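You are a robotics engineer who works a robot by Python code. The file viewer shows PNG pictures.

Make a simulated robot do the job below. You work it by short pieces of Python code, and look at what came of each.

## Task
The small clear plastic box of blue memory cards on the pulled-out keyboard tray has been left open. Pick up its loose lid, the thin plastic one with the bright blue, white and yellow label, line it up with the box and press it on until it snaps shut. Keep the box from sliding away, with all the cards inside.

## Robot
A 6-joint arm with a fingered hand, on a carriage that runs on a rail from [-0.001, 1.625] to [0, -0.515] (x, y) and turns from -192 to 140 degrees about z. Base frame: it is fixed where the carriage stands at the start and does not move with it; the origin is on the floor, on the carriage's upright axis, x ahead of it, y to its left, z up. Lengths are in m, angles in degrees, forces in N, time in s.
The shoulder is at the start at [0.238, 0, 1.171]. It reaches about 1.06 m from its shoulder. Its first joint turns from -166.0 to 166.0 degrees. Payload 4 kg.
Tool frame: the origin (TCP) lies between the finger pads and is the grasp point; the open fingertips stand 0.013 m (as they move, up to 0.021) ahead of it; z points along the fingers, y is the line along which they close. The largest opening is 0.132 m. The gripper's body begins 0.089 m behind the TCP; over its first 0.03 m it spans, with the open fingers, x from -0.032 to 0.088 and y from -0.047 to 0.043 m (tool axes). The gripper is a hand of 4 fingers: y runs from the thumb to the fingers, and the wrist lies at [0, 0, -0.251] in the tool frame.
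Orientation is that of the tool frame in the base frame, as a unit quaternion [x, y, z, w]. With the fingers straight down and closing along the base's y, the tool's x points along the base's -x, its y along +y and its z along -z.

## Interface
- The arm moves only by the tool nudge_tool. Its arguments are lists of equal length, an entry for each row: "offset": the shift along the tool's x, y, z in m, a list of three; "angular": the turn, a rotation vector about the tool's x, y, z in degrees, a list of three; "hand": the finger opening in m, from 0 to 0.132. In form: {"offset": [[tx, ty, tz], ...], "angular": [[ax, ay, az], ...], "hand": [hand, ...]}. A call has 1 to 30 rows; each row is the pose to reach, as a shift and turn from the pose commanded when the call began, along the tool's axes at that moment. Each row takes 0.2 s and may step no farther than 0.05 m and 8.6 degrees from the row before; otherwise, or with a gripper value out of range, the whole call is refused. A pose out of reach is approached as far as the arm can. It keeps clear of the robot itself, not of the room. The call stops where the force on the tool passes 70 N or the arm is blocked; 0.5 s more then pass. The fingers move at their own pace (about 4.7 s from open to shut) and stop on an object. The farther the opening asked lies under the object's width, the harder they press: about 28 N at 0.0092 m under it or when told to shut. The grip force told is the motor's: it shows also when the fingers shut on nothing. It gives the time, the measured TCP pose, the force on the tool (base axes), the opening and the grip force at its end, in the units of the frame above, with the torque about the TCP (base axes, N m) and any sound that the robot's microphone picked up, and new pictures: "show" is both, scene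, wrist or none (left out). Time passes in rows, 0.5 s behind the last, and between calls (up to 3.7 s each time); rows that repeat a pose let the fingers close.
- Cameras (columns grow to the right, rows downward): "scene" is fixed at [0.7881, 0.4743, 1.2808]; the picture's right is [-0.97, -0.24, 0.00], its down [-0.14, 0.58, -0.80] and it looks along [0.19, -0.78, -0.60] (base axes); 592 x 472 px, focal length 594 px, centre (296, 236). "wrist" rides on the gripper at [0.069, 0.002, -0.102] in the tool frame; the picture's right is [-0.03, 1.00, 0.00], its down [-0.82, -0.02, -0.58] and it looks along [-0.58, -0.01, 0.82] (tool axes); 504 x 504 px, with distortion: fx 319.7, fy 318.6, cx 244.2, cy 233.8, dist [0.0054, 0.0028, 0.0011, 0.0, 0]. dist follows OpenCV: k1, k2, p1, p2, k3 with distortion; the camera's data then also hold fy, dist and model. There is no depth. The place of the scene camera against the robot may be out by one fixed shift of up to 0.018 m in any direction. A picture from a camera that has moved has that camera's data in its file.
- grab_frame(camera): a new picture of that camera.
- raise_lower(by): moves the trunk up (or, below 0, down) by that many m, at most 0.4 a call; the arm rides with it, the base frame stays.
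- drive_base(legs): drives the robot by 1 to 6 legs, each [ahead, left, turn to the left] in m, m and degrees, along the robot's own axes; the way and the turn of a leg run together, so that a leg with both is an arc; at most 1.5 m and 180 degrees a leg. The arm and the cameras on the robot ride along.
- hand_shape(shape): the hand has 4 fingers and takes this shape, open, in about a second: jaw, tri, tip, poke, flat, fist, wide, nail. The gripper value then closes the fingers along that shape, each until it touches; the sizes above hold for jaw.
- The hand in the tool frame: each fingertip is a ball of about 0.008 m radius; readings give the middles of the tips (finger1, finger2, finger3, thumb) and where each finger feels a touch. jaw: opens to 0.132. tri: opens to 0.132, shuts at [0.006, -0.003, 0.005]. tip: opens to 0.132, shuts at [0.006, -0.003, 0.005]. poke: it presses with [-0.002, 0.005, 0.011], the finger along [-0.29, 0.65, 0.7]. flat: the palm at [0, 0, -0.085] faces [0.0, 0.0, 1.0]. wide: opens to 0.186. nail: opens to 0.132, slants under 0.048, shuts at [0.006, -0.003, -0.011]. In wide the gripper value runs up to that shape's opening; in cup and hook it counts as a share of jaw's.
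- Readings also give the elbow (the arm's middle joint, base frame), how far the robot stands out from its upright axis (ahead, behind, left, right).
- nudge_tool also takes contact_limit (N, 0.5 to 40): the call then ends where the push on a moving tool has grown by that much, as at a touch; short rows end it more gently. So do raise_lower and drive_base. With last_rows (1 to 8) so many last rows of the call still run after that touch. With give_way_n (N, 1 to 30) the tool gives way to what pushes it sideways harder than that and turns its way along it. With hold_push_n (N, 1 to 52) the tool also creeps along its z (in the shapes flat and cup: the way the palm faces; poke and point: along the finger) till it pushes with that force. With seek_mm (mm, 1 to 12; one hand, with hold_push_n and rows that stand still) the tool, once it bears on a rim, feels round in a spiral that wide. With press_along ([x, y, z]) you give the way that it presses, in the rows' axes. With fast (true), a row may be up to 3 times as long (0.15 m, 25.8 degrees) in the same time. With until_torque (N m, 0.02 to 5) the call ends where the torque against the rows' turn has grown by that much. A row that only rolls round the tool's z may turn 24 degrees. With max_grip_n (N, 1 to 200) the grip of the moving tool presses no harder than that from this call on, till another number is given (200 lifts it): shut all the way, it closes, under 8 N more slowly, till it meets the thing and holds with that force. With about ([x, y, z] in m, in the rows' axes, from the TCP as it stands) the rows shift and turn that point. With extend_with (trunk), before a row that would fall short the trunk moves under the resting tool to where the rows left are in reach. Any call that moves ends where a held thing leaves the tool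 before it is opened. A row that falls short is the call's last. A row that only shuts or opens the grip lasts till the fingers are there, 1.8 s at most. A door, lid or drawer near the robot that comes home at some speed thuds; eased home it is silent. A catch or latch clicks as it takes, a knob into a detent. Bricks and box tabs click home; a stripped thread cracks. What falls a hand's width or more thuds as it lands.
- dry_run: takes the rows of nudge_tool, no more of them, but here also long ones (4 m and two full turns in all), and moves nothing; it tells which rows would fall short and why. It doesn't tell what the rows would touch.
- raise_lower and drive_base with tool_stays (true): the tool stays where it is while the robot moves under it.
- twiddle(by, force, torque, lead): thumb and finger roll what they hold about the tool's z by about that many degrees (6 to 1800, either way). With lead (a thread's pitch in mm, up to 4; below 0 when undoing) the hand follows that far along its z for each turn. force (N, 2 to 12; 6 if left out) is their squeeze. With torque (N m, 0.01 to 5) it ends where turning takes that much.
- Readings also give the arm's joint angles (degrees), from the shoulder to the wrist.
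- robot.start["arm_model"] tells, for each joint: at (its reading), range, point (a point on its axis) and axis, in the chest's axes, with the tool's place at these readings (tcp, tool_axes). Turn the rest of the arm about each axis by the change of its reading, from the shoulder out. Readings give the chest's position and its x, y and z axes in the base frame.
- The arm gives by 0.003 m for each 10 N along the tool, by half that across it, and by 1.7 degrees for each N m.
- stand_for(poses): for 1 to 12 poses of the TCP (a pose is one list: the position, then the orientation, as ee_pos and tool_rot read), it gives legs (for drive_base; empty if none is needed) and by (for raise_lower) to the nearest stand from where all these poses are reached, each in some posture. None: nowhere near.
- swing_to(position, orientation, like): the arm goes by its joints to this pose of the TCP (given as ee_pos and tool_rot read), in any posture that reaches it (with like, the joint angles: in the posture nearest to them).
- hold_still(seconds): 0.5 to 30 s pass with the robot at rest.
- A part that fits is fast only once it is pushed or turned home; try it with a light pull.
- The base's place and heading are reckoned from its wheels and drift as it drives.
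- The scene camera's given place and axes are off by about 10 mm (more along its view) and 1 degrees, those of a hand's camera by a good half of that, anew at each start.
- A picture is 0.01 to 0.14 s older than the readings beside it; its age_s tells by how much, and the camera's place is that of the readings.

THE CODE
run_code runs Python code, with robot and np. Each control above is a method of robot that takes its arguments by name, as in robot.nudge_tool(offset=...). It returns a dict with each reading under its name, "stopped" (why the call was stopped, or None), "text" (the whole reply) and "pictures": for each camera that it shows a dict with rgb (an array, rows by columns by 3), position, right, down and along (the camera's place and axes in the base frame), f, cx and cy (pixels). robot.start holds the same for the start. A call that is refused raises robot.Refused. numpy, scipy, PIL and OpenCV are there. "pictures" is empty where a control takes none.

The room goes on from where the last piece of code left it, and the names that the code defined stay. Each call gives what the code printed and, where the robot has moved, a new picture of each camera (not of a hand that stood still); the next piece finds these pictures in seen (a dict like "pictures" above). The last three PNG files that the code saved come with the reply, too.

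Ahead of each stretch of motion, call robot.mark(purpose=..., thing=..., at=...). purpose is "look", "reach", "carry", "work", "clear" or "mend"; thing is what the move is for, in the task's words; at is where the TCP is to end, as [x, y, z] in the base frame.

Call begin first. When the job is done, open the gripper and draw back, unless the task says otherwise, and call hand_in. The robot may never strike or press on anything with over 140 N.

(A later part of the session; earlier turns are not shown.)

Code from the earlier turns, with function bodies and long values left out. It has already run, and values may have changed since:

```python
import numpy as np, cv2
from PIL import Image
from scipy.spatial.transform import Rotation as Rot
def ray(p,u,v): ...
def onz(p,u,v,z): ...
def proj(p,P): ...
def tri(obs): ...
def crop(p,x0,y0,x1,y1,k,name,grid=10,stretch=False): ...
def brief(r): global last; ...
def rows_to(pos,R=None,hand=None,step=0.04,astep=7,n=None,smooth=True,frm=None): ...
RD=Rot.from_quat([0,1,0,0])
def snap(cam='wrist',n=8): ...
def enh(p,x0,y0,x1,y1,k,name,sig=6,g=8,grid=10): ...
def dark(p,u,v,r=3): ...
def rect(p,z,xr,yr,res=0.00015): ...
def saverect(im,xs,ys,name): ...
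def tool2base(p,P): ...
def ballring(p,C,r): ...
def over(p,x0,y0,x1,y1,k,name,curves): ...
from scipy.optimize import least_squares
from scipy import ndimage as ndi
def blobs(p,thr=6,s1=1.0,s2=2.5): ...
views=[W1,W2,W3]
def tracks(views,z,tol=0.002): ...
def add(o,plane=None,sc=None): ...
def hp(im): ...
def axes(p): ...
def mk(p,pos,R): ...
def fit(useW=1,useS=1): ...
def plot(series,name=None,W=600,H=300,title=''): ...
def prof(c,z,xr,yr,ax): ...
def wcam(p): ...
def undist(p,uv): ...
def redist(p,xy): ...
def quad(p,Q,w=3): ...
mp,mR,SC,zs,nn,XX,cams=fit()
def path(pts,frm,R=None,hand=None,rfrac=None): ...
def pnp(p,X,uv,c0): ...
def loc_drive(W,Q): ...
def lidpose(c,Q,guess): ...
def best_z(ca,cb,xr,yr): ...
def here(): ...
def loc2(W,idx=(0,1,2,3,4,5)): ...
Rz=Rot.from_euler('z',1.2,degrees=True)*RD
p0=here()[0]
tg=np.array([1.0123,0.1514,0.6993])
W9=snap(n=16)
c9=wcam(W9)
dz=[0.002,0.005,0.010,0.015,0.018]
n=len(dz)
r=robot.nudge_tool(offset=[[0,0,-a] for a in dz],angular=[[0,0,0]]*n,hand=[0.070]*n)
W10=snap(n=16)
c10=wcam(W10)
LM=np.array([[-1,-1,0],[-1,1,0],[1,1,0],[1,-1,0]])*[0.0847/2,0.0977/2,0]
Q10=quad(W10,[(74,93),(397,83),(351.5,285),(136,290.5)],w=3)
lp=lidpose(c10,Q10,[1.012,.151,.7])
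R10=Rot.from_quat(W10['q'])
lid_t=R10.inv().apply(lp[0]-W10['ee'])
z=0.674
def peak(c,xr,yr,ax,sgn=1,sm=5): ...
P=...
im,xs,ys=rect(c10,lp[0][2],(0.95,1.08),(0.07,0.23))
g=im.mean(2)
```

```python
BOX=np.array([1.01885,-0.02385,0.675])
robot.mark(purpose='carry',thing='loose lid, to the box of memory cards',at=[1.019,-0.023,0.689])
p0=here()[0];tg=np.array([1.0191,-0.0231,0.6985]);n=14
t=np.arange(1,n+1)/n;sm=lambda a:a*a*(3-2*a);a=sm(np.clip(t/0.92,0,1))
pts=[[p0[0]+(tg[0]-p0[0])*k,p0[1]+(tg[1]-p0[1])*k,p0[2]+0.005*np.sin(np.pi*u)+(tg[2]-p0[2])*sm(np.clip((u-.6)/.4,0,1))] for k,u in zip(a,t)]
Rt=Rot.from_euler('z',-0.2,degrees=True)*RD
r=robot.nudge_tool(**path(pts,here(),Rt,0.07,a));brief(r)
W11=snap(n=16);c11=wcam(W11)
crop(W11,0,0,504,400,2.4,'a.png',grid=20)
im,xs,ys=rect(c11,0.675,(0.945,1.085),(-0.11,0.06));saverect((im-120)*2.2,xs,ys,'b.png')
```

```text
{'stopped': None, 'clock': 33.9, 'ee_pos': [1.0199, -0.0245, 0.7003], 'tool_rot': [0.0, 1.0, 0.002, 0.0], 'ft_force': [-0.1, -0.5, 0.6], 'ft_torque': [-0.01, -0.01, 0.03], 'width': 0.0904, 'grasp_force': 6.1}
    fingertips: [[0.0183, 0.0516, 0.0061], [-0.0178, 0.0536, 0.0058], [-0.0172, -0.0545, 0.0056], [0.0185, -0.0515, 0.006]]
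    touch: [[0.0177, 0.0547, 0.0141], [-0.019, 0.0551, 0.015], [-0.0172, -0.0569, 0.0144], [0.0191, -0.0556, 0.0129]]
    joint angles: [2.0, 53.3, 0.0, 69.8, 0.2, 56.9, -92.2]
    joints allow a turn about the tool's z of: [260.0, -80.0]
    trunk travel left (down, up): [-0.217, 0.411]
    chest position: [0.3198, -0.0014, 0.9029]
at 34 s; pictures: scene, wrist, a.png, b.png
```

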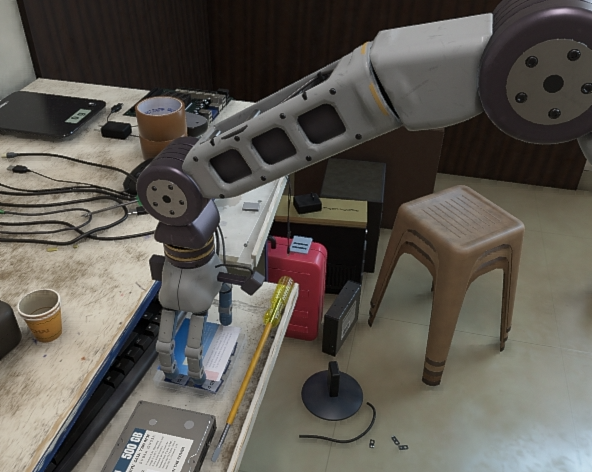

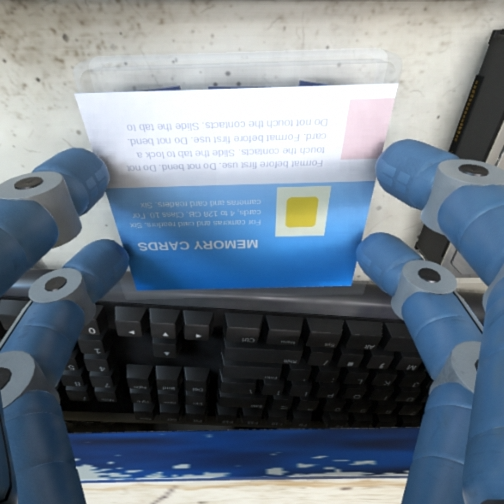

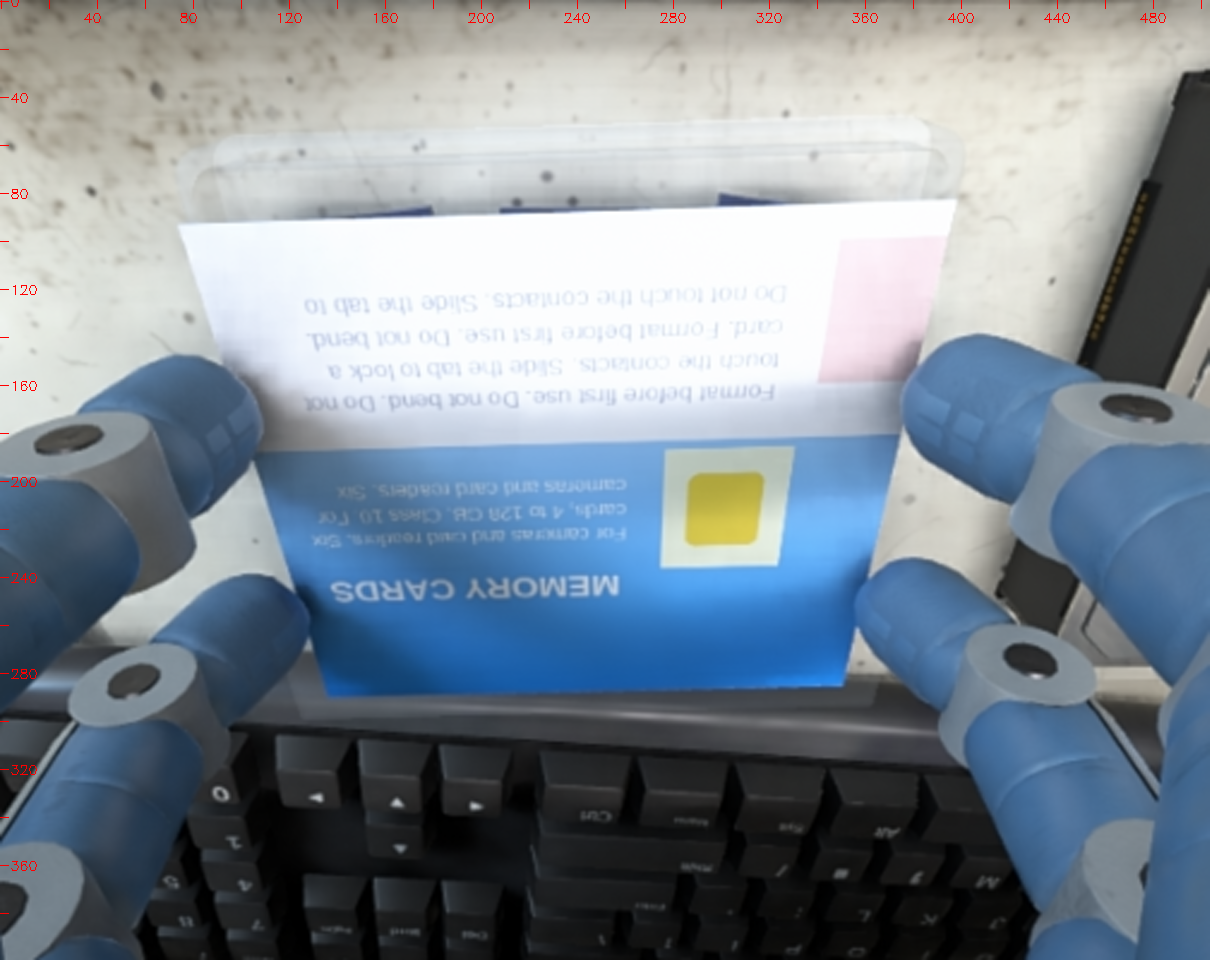

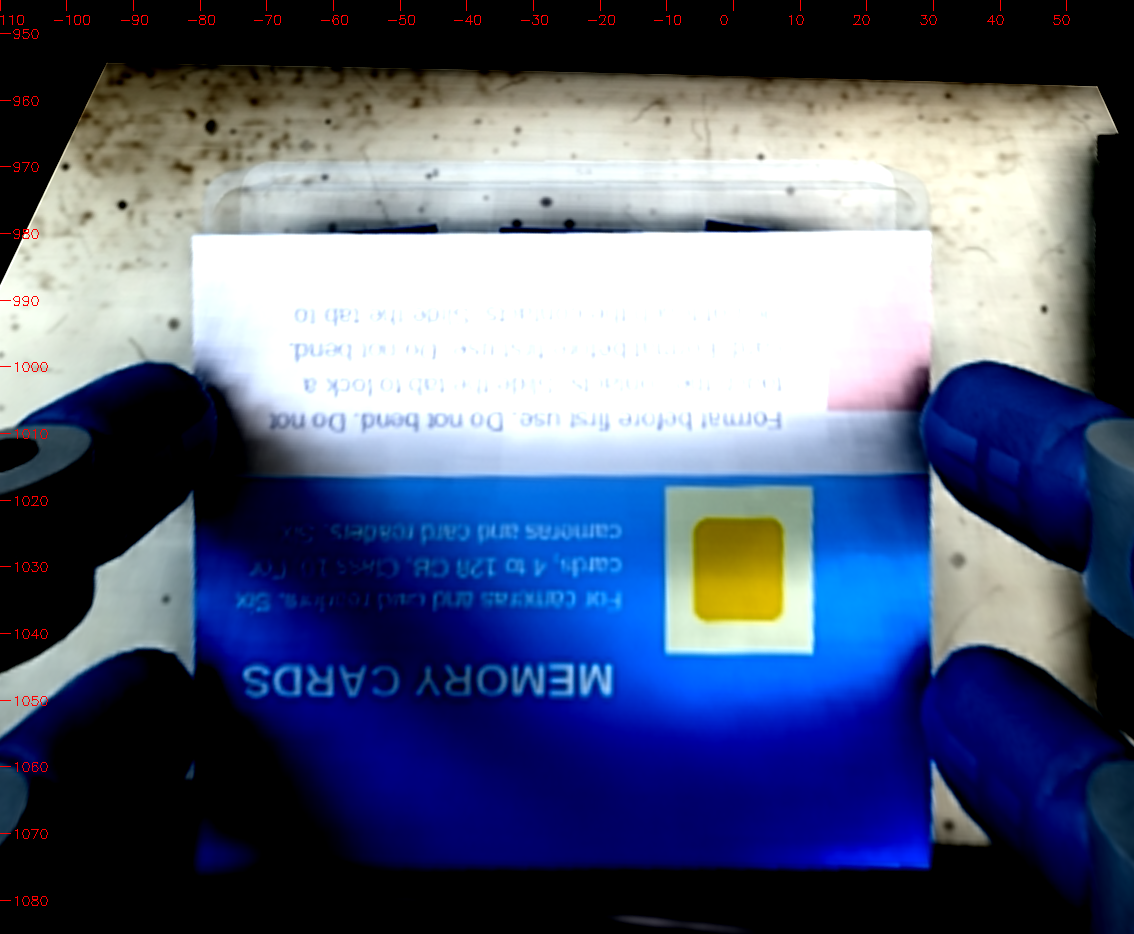

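```python
MAP=np.array([onz(cams[i],*uv,zs['tray']) for i in (0,1) for uv in blobs(views[i],thr=3.5)])
def loc_tray(W,pr=True):
    c0=wcam(W);B=blobs(W,thr=4,s1=1.3,s2=3.2);c=c0
    for tol in (0.003,0.0012):
        Xs=[];U=[]
        for uv in B:
            X=onz(c,*uv,zs['tray']);d=np.linalg.norm(MAP-X,axis=1)
            if d.min()<tol: Xs.append(MAP[d<d.min()+0.0004].mean(0));U.append(uv)
        Xs=np.array(Xs);U=np.array(U)
        def f(x): return np.r_[(proj(mk(W,c0['position']+x[:3],Rot.from_rotvec(x[3:])*axes(c0)),Xs)-U).ravel()/.3,x[:3]/.001,x[3:]/.003]
        o=least_squares(f,np.zeros(6),x_scale=1e-3,loss='cauchy' if tol<.002 else 'soft_l1');c=mk(W,c0['position']+o.x[:3],Rot.from_rotvec(o.x[3:])*axes(c0))
    R=axes(c)*mR.inv();e=c['position']-R.apply(mp)
    if pr: print(len(U),'specks, rms px',np.sqrt(np.median(o.fun[:-6]**2))*.3,'tcp',e,(R*RD.inv()).as_rotvec(degrees=True))
    return c,e,R
c11,e11,R11=loc_tray(W11)
Q11=quad(W11,Q10);lp=lidpose(c11,Q11,[1.019,-.024,.688]);print(Q11-Q10,lp,lp[0]-BOX)
im,xs,ys=rect(c11,lp[0][2],(0.955,1.085),(-0.11,0.06));saverect(im*2.5,xs,ys,'a.png')
im,xs,ys=rect(c11,0.675,(0.955,0.99),(-0.09,0.045),0.0001);saverect((im-170)*4,xs,ys,'b.png')
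S11=snap('scene',12);crop(S11,140,290,270,410,8,'c.png')
```

```text
49 specks, rms px 0.12464621426412278 tcp [ 1.0198 -0.0234  0.7014] [ 0.2267 -0.2184  0.0291]
[[-0.081  -0.1223]
 [-0.028  -0.1015]
 [-0.262   0.6265]
 [ 0.1805 -0.0529]] (array([ 1.0195, -0.0243,  0.6897]), array([ 0.2048, -0.0084,  0.2871]), np.float64(0.5420856709413897)) [ 0.0007 -0.0004  0.0147]
at 34 s; pictures: a.png, b.png, c.png
```

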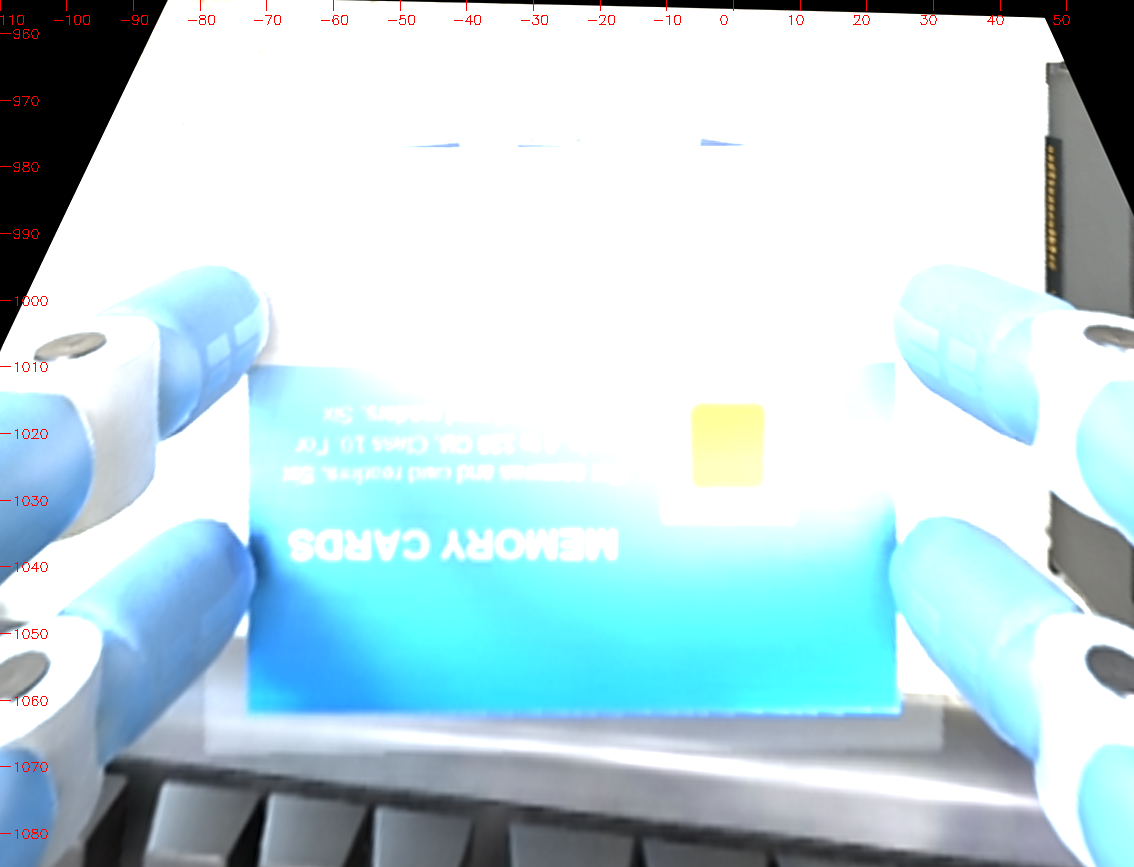

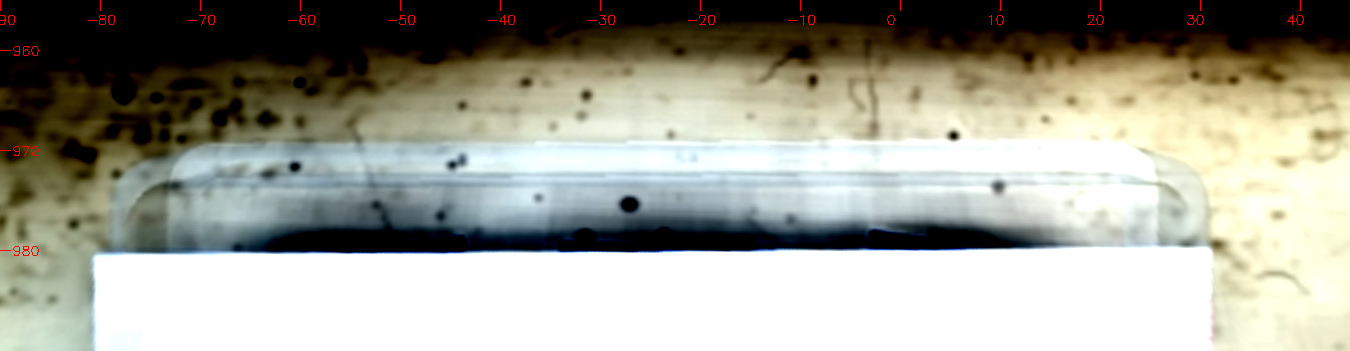

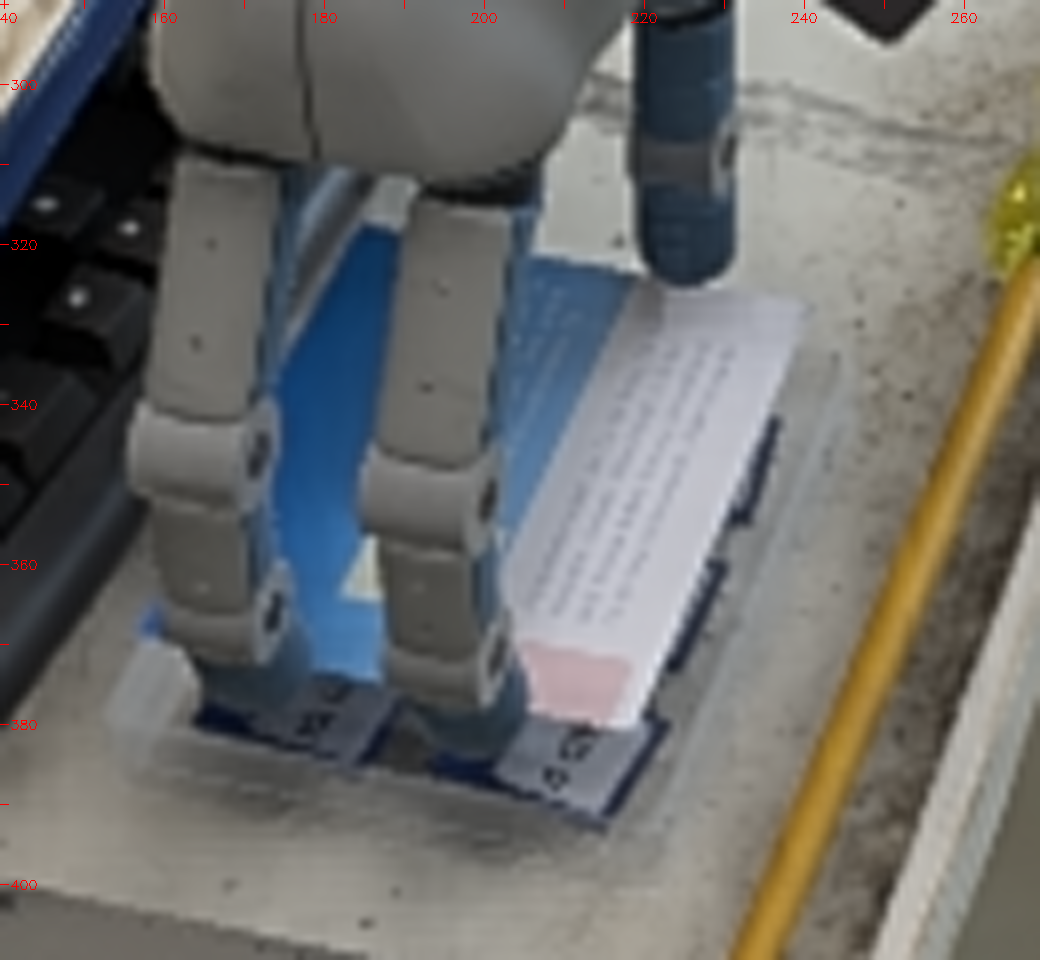

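```python
zsq=[0.699,0.696,0.6935,0.692,0.691,0.690,0.6892,0.6884,0.6876,0.6868,0.686,0.685,0.684]
fr_=np.clip(np.arange(1,len(zsq)+1)/3,0,1)
pts=[[e11[0]-0.0006*a,e11[1]+0.0003*a,z] for a,z in zip(fr_,zsq)]
r=robot.nudge_tool(**path(pts,(e11,R11),None,0.07),contact_limit=3);brief(r)
W12=snap(n=16);c12,e12,R12=loc_tray(W12)
Q12=quad(W12,Q11);lp=lidpose(c12,Q12,[1.019,-.024,.678]);print(Q12-Q11,lp,lp[0]-BOX)
im,xs,ys=rect(c12,0.675,(0.955,0.99),(-0.09,0.045),0.0001);saverect((im-170)*4,xs,ys,'b.png')
```

```text
{'stopped': "stopped in row 9: the force on the tool changed by as much as was asked; the commanded pose now lies on the row's line, as far along as the tool got", 'clock': 36.2, 'ee_pos': [1.0178, -0.0229, 0.6899], 'tool_rot': [0.0, 1.0, 0.002, 0.0], 'ft_force': [0.5, 0.0, 1.2], 'ft_torque': [-0.04, 0.03, 0.01], 'width': 0.0904, 'grasp_force': 5.5}
    fingertips: [[0.0183, 0.0516, 0.0061], [-0.0178, 0.0536, 0.0058], [-0.0172, -0.0545, 0.0056], [0.0185, -0.0515, 0.006]]
    touch: [[0.0182, 0.0547, 0.0137], [-0.0192, 0.0558, 0.0147], [-0.0166, -0.057, 0.0135], [0.0182, -0.056, 0.0131]]
    joint angles: [1.9, 53.9, 0.0, 70.5, 0.2, 55.6, -92.0]
    joints allow a turn about the tool's z of: [260.0, -80.0]
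    trunk travel left (down, up): [-0.218, 0.411]
    chest position: [0.3197, -0.0014, 0.9029]
    stopped in row 9: the force on the tool changed by as much as was asked; the commanded pose now lies on the row's line, as far along as the tool got
34 specks, rms px 0.16286341939876217 tcp [ 1.0184 -0.0221  0.6895] [ 0.3044 -0.0995  0.033 ]
[[ 0.0681 -0.0203]
 [-0.3452 -0.1892]
 [ 0.165  -0.6707]
 [-0.01    0.0264]] (array([ 1.0181, -0.0229,  0.6777]), array([0.0443, 0.1082, 0.2982]), np.float64(0.3051336289505002)) [-0.0007  0.0009  0.0027]
at 36 s; pictures: scene, wrist, b.png
```

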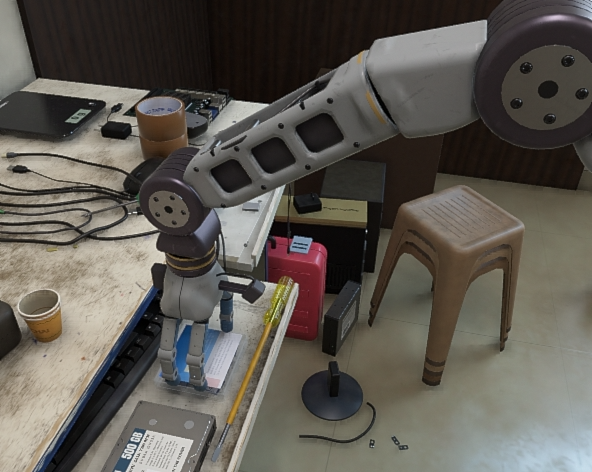

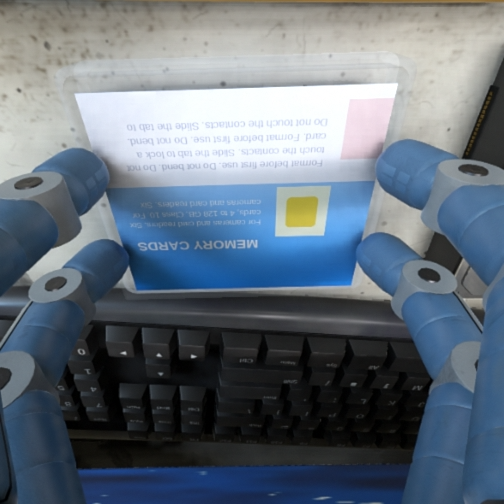

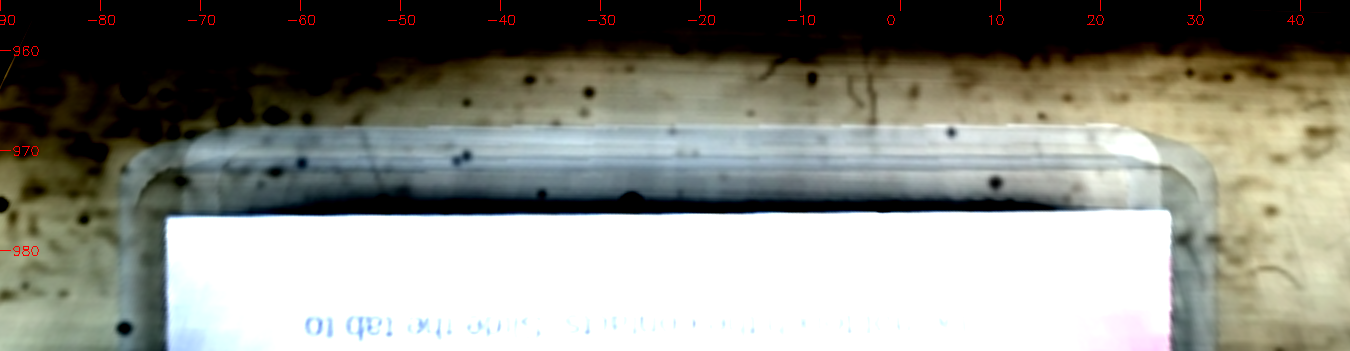

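```python
robot.mark(purpose='work',thing='lid: press it onto the box until it snaps shut',at=[1.018,-0.023,0.688])
n=8
r=robot.nudge_tool(offset=[[0,0,0]]*n,angular=[[0,0,0]]*n,hand=[0.07]*n,hold_push_n=16);brief(r)
W13=snap(n=16);c13,e13,R13=loc_tray(W13)
Q13=quad(W13,Q12,5);lp=lidpose(c13,Q13,[1.019,-.024,.678]);print(Q13-Q12,lp,lp[0]-BOX)
im,xs,ys=rect(c13,0.675,(0.955,0.99),(-0.09,0.045),0.0001);saverect((im-170)*4,xs,ys,'b.png')
```

```text
{'stopped': None, 'clock': 38.0, 'ee_pos': [1.0203, -0.0226, 0.6877], 'tool_rot': [0.0, 1.0, 0.002, 0.002], 'ft_force': [-3.1, -0.2, 15.9], 'ft_torque': [0.01, 0.03, -0.01], 'width': 0.0904, 'grasp_force': 5.9}
    mean force: [-2.91, -0.1, 13.39]
    fingertips: [[0.018, 0.0525, 0.0055], [-0.0178, 0.0536, 0.0058], [-0.0172, -0.0545, 0.0056], [0.0185, -0.0515, 0.006]]
    touch: [[0.0175, 0.0534, 0.0133], [-0.0197, 0.0546, 0.0142], [-0.0186, -0.0572, 0.0132], [0.019, -0.0551, 0.013]]
    joint angles: [1.9, 54.3, 0.0, 70.3, 0.3, 55.3, -92.1]
    joints allow a turn about the tool's z of: [260.0, -80.0]
    trunk travel left (down, up): [-0.218, 0.411]
    chest position: [0.3193, -0.0014, 0.9031]
    heard: snap
36 specks, rms px 0.15579347589269862 tcp [ 1.0198 -0.0222  0.6876] [ 0.3366 -0.2295 -0.0017]
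[[-1.604   0.114 ]
 [ 1.0572 -0.1056]
 [ 0.1623  0.3132]
 [-0.42    0.45  ]] (array([ 1.0194, -0.023 ,  0.6763]), array([0.0325, 0.2798, 0.2718]), np.float64(0.3383189117172378)) [0.0005 0.0008 0.0013]
at 38 s; pictures: scene, wrist, b.png
```

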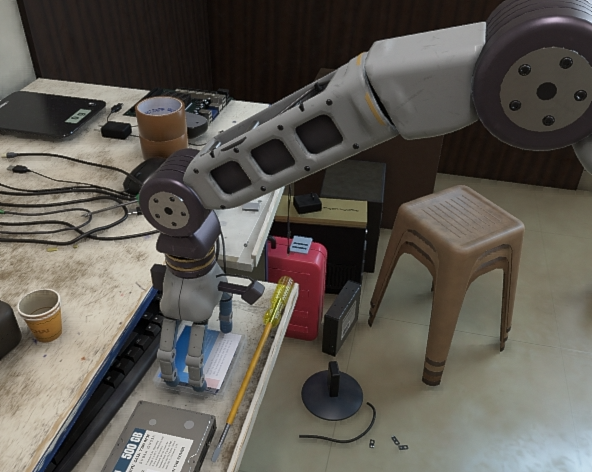

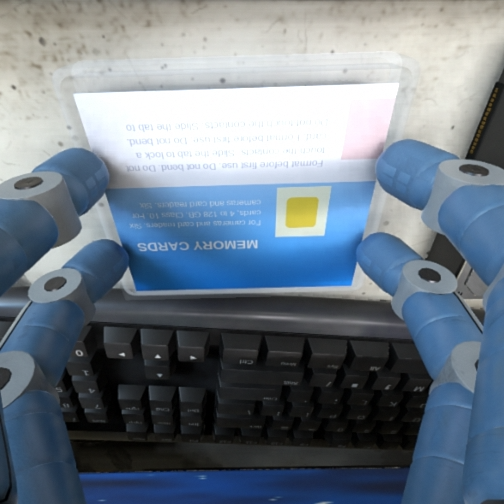

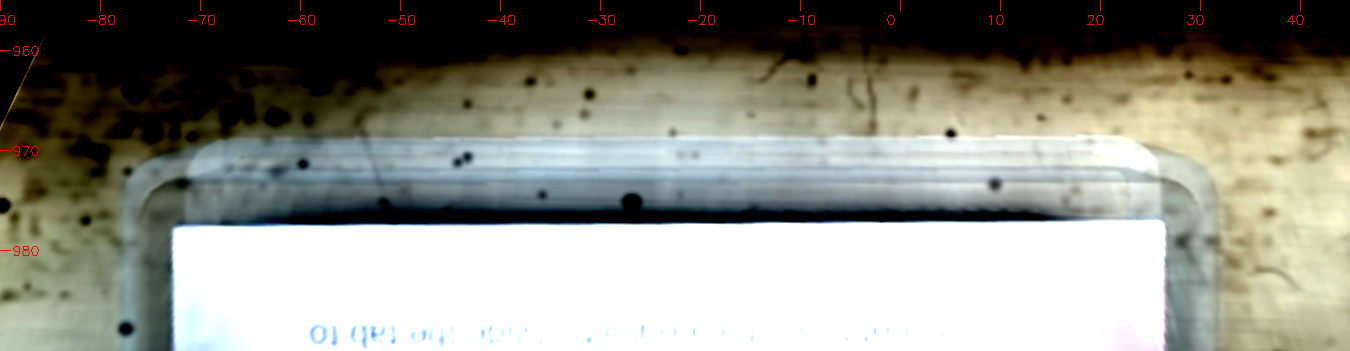

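```python
robot.mark(purpose='work',thing='lid: light pull to check that it holds on the box',at=[1.019,-0.023,0.693])
dz=[0.0015,0.0035,0.0055,0.0075,0.009];n=len(dz)
r=robot.nudge_tool(offset=[[0,0,-a] for a in dz],angular=[[0,0,0]]*n,hand=[0.070]*n);brief(r)
W14=snap(n=16);c14,e14,R14=loc_tray(W14)
Q14=quad(W14,Q13,5);lp=lidpose(c14,Q14,[1.019,-.024,.678]);print(Q14-Q13,lp,lp[0]-BOX)
a=crop(W13,30,30,440,110,3,'a.png',stretch=(170,240));b=crop(W14,30,30,440,110,3,'a.png',stretch=(170,240))
a2=crop(W13,30,260,440,320,3,'a.png');b2=crop(W14,30,260,440,320,3,'a.png')
Image.fromarray(np.vstack([a,b,a2,b2])).save('a.png')
```

```text
{'stopped': None, 'clock': 39.4, 'ee_pos': [1.0181, -0.0223, 0.6899], 'tool_rot': [0.0, 1.0, 0.002, 0.001], 'ft_force': [0.1, -0.2, -0.6], 'ft_torque': [0.01, -0.01, -0.01], 'width': 0.0904, 'grasp_force': 6.0}
    fingertips: [[0.018, 0.0529, 0.0064], [-0.0178, 0.0536, 0.0058], [-0.0172, -0.0545, 0.0056], [0.0185, -0.0515, 0.006]]
    touch: [[0.0179, 0.0546, 0.0142], [-0.0188, 0.0545, 0.0135], [-0.0176, -0.0556, 0.0139], [0.0188, -0.0558, 0.0127]]
    joint angles: [1.9, 54.0, 0.0, 70.4, 0.2, 55.6, -92.0]
    joints allow a turn about the tool's z of: [260.0, -80.0]
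    trunk travel left (down, up): [-0.218, 0.411]
    chest position: [0.3198, -0.0014, 0.9029]
38 specks, rms px 0.15596335171608727 tcp [ 1.0189 -0.022   0.6889] [ 0.2812 -0.1086  0.0307]
[[ 1.2542 -0.2544]
 [-1.4592 -0.4682]
 [-0.1238 -0.5476]
 [ 0.3075 -0.0786]] (array([ 1.0185, -0.0228,  0.677 ]), array([-0.1533, -0.0378,  0.3404]), np.float64(0.3136816976650607)) [-0.0003  0.001   0.002 ]
at 39 s; pictures: scene, wrist, a.png
```

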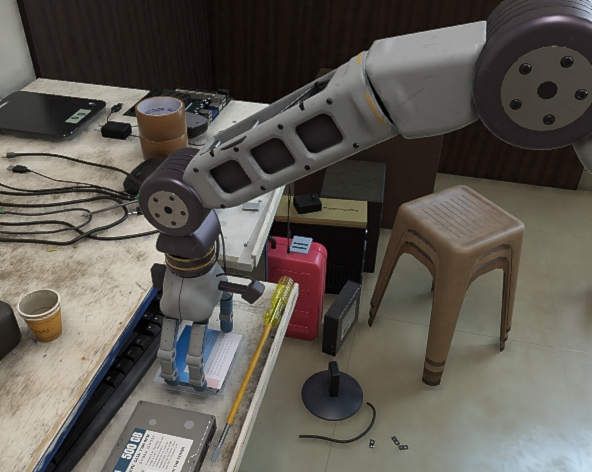

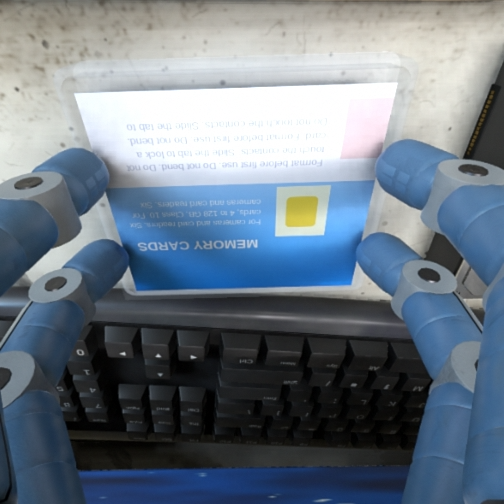

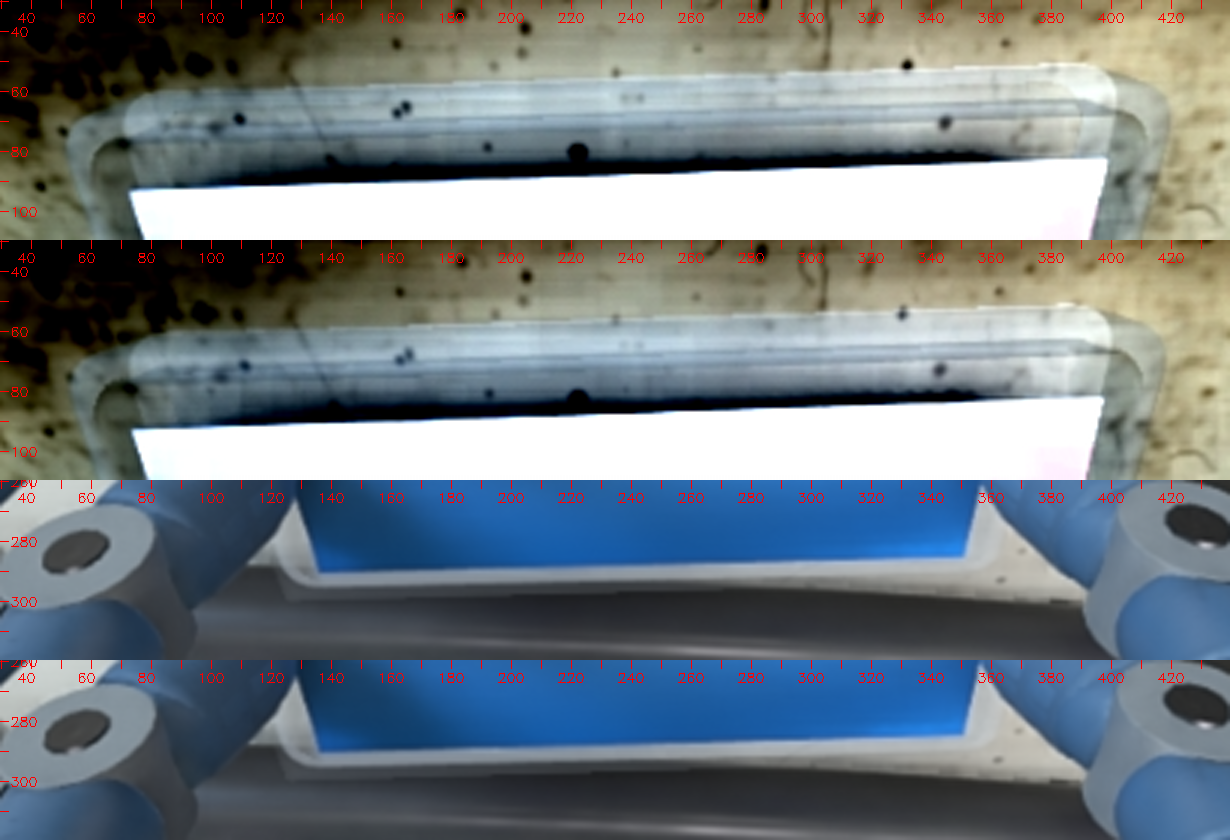

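```python
dz=[0.0015,0.003,0.0042];n=len(dz)
r=robot.nudge_tool(offset=[[0,0,-a] for a in dz],angular=[[0,0,0]]*n,hand=[0.070]*n);brief(r)
W15=snap(n=16);c15,e15,R15=loc_tray(W15)
Q15=quad(W15,Q14,5);lp=lidpose(c15,Q15,[1.019,-.024,.678]);print(Q15-Q14,lp,lp[0]-BOX)
a=crop(W14,30,30,440,110,3,'a.png',stretch=(170,240));b=crop(W15,30,30,440,110,3,'a.png',stretch=(170,240))
a2=crop(W14,30,260,440,320,3,'a.png');b2=crop(W15,30,260,440,320,3,'a.png')
Image.fromarray(np.vstack([a,b,a2,b2])).save('a.png')
```

```text
{'stopped': None, 'clock': 40.2, 'ee_pos': [1.0184, -0.0215, 0.693], 'tool_rot': [0.0, 1.0, 0.001, 0.001], 'ft_force': [-0.7, 0.3, -0.4], 'ft_torque': [0.0, 0.03, -0.01], 'width': 0.0904, 'grasp_force': 6.2}
    fingertips: [[0.018, 0.0529, 0.0064], [-0.0178, 0.0536, 0.0058], [-0.0172, -0.0545, 0.0056], [0.0185, -0.0515, 0.006]]
    touch: [[0.018, 0.0542, 0.0137], [-0.0198, 0.0543, 0.0138], [-0.0177, -0.056, 0.0139], [0.0192, -0.056, 0.0125]]
    joint angles: [1.8, 53.7, 0.0, 70.4, 0.2, 55.9, -92.0]
    joints allow a turn about the tool's z of: [260.0, -80.0]
    trunk travel left (down, up): [-0.218, 0.411]
    chest position: [0.3198, -0.0014, 0.9029]
47 specks, rms px 0.2970625995155974 tcp [ 1.0187 -0.0216  0.6929] [ 0.2403 -0.1024  0.0198]
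[[-0.0523  0.0707]
 [-0.0069 -0.022 ]
 [ 0.0142  0.019 ]
 [ 0.1869  0.0496]] (array([ 1.0183, -0.0225,  0.6811]), array([-0.1718, -0.0155,  0.3584]), np.float64(0.3666124091770939)) [-0.0005  0.0014  0.0061]
at 40 s; pictures: scene, wrist, a.png
```

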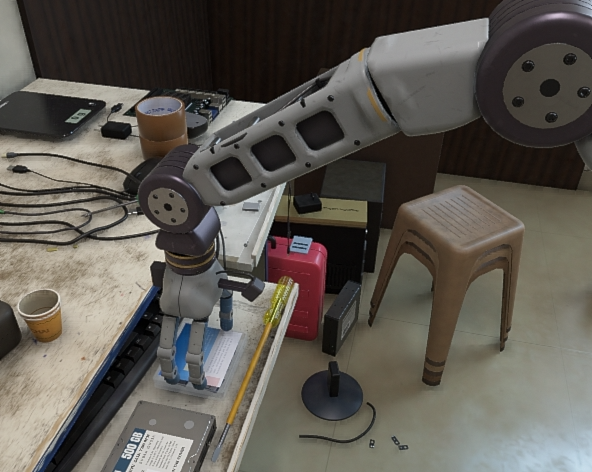

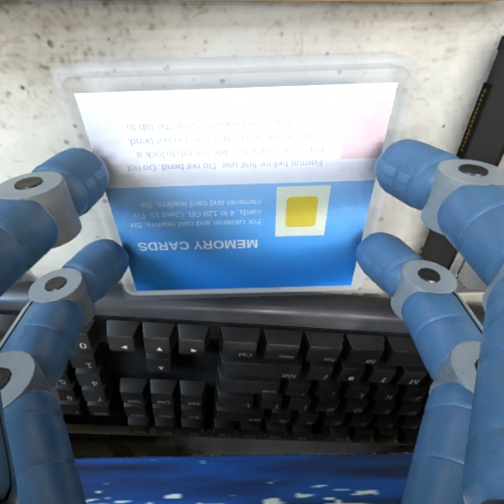

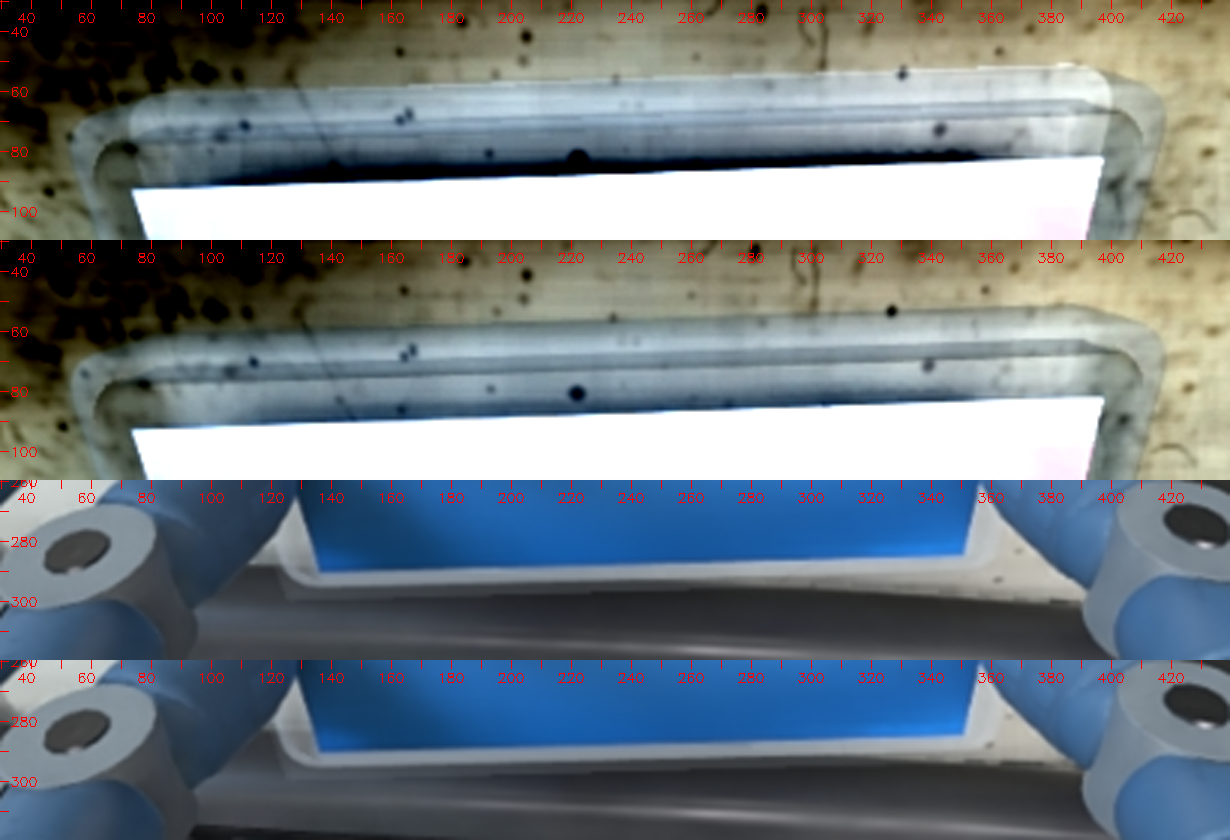

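```python
robot.mark(purpose='carry',thing='closed box of memory cards, back onto the tray',at=[1.018,-0.022,0.6885])
dz=[0.0015,0.003,0.004,0.0048,0.0055,0.0062,0.007];n=len(dz)
r=robot.nudge_tool(offset=[[0,0,a] for a in dz],angular=[[0,0,0]]*n,hand=[0.070]*n,contact_limit=2.5);brief(r)
assert r['ee_pos'][2]<0.6905
robot.mark(purpose='clear',thing='closed box of memory cards',at=[0.92,-0.022,0.82])
p0=here()[0]
pts=[p0]*3+[p0+[dx,0,dz] for dx,dz in [(0,.004),(0,.014),(-.002,.032),(-.012,.058),(-.032,.085),(-.058,.107),(-.082,.122),(-.095,.129),(-.098,.131)]]
r=robot.nudge_tool(**path(pts,here(),None,0.116));brief(r)
W16=snap(n=16);S16=snap('scene',16);c16,e16,R16=loc_tray(W16)
Q16=quad(W16,proj(c16,np.array([1.0185,-.0225,.6765])+LM),5);lp=lidpose(c16,Q16,[1.019,-.024,.678]);print(lp,lp[0]-BOX)
crop(W16,140,150,350,320,6,'a.png');crop(S16,140,305,260,410,9,'b.png',stretch=(40,210))
```

```text
{'stopped': "stopped in row 7: the force on the tool changed by as much as was asked; the commanded pose now lies on the row's line, as far along as the tool got", 'clock': 42.2, 'ee_pos': [1.0187, -0.0227, 0.6878], 'tool_rot': [0.0, 1.0, 0.002, 0.001], 'ft_force': [-1.0, -0.4, 1.2], 'ft_torque': [0.08, 0.0, 0.0], 'width': 0.0904, 'grasp_force': 5.8}
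    fingertips: [[0.018, 0.0529, 0.0064], [-0.0178, 0.0536, 0.0058], [-0.0172, -0.0545, 0.0056], [0.0185, -0.0515, 0.006]]
    touch: [[0.0181, 0.0543, 0.0141], [-0.0196, 0.0551, 0.0148], [-0.0177, -0.0549, 0.0141], [0.0181, -0.0555, 0.0124]]
    joint angles: [1.9, 54.1, 0.0, 70.3, 0.3, 55.6, -92.1]
    joints allow a turn about the tool's z of: [260.0, -80.0]
    trunk travel left (down, up): [-0.218, 0.411]
    chest position: [0.3198, -0.0014, 0.9029]
    stopped in row 7: the force on the tool changed by as much as was asked; the commanded pose now lies on the row's line, as far along as the tool got
{'stopped': None, 'clock': 45.8, 'ee_pos': [0.9218, -0.0224, 0.8203], 'tool_rot': [0.0, 1.0, 0.001, 0.001], 'ft_force': [-0.3, 0.1, 1.3], 'ft_torque': [-0.01, -0.04, 0.01], 'width': 0.1161, 'grasp_force': 0.1}
    fingertips: [[0.0174, 0.067, 0.0051], [-0.0176, 0.0664, 0.0048], [-0.0181, -0.066, 0.0052], [0.0176, -0.066, 0.005]]
    joint angles: [2.1, 32.7, 0.0, 89.6, 0.2, 57.6, -92.3]
    joints allow a turn about the tool's z of: [260.0, -80.0]
    trunk travel left (down, up): [-0.218, 0.411]
    chest position: [0.3197, -0.0014, 0.9029]
12 specks, rms px 0.10859502123958402 tcp [ 0.9229 -0.0216  0.8187] [ 0.2223 -0.3009  0.0266]
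(array([ 1.0182, -0.0221,  0.6777]), array([-3.0937, -0.8878,  0.0813]), np.float64(1.1677590554605786)) [-0.0006  0.0018  0.0027]
at 46 s; pictures: scene, wrist, a.png, b.png
```

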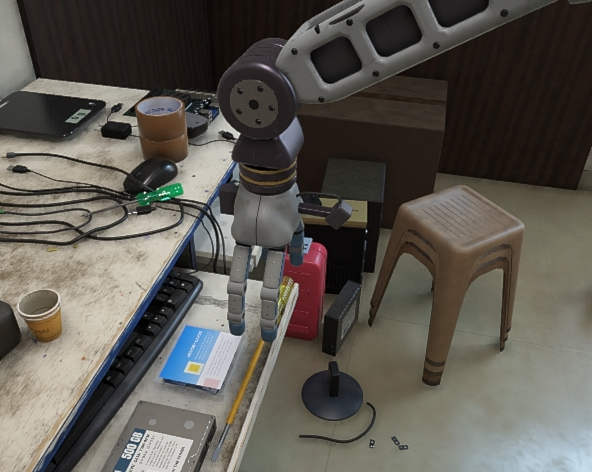

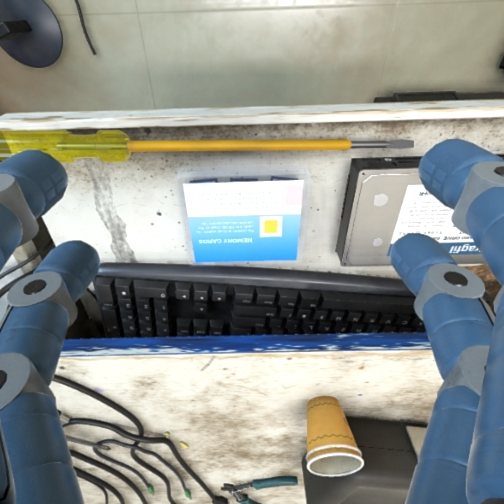

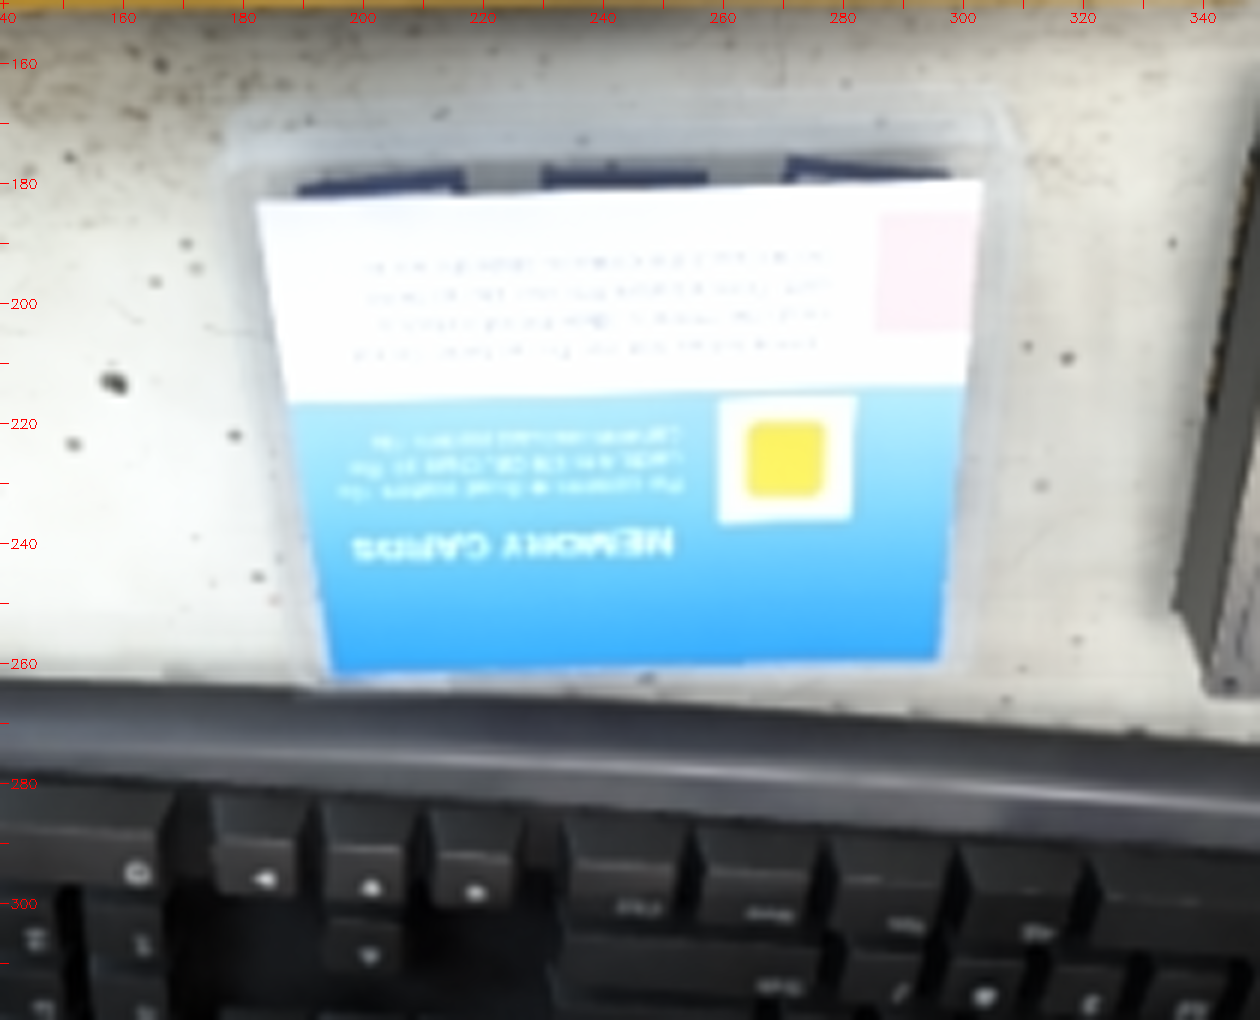

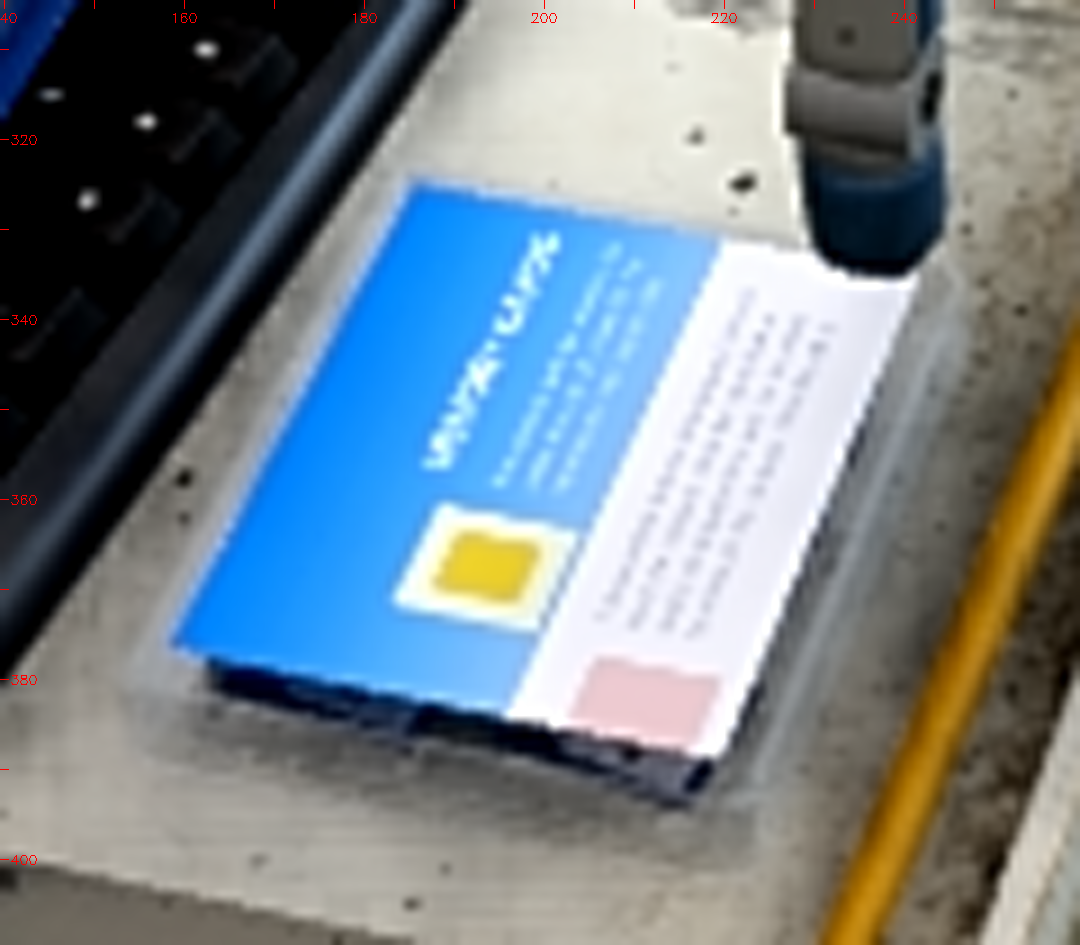

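```python
wq=np.array([(182,182.7),(303,179),(295.7,259),(194.3,262)]);print(lidpose(c16,wq,[1.019,-.024,.678]))
for w,sq in ((wq[1],(219.5,389)),(wq[2],(158,376.3)),(wq[3],(185.2,324.3))): print(tri([(c16,*w),(SC,*sq)]))
M=np.array([1.0185,-.0222,.6765])+Rot.from_euler('z',.3,degrees=True).apply(LM)
print(proj(c16,M),proj(SC,M))
_=over(S16,140,305,260,410,7,'b.png',[proj(SC,M)]);_=over(W16,160,150,330,280,6,'a.png',[proj(c16,M)])
```

```text
(array([ 1.0182, -0.0228,  0.6764]), array([-0.7114,  0.0132,  0.1166]), np.float64(0.059537170407850226))
(array([0.9758, 0.0259, 0.6761]), [np.float64(0.00012230407971760443), np.float64(0.00012230407971765246)])
(array([1.0606, 0.026 , 0.6762]), [np.float64(0.0003388488694351891), np.float64(0.0003388488694350639)])
(array([ 1.0617, -0.0718,  0.6763]), [np.float64(0.0003253117782522382), np.float64(0.00032531177825250655)])
[[182.7344 182.8366]
 [303.639  179.5001]
 [296.5956 259.5048]
 [195.0985 261.9611]] [[241.7866 335.1848]
 [219.3459 389.1217]
 [157.8763 376.8726]
 [185.4332 324.9453]]
at 46 s; pictures: b.png, a.png
```

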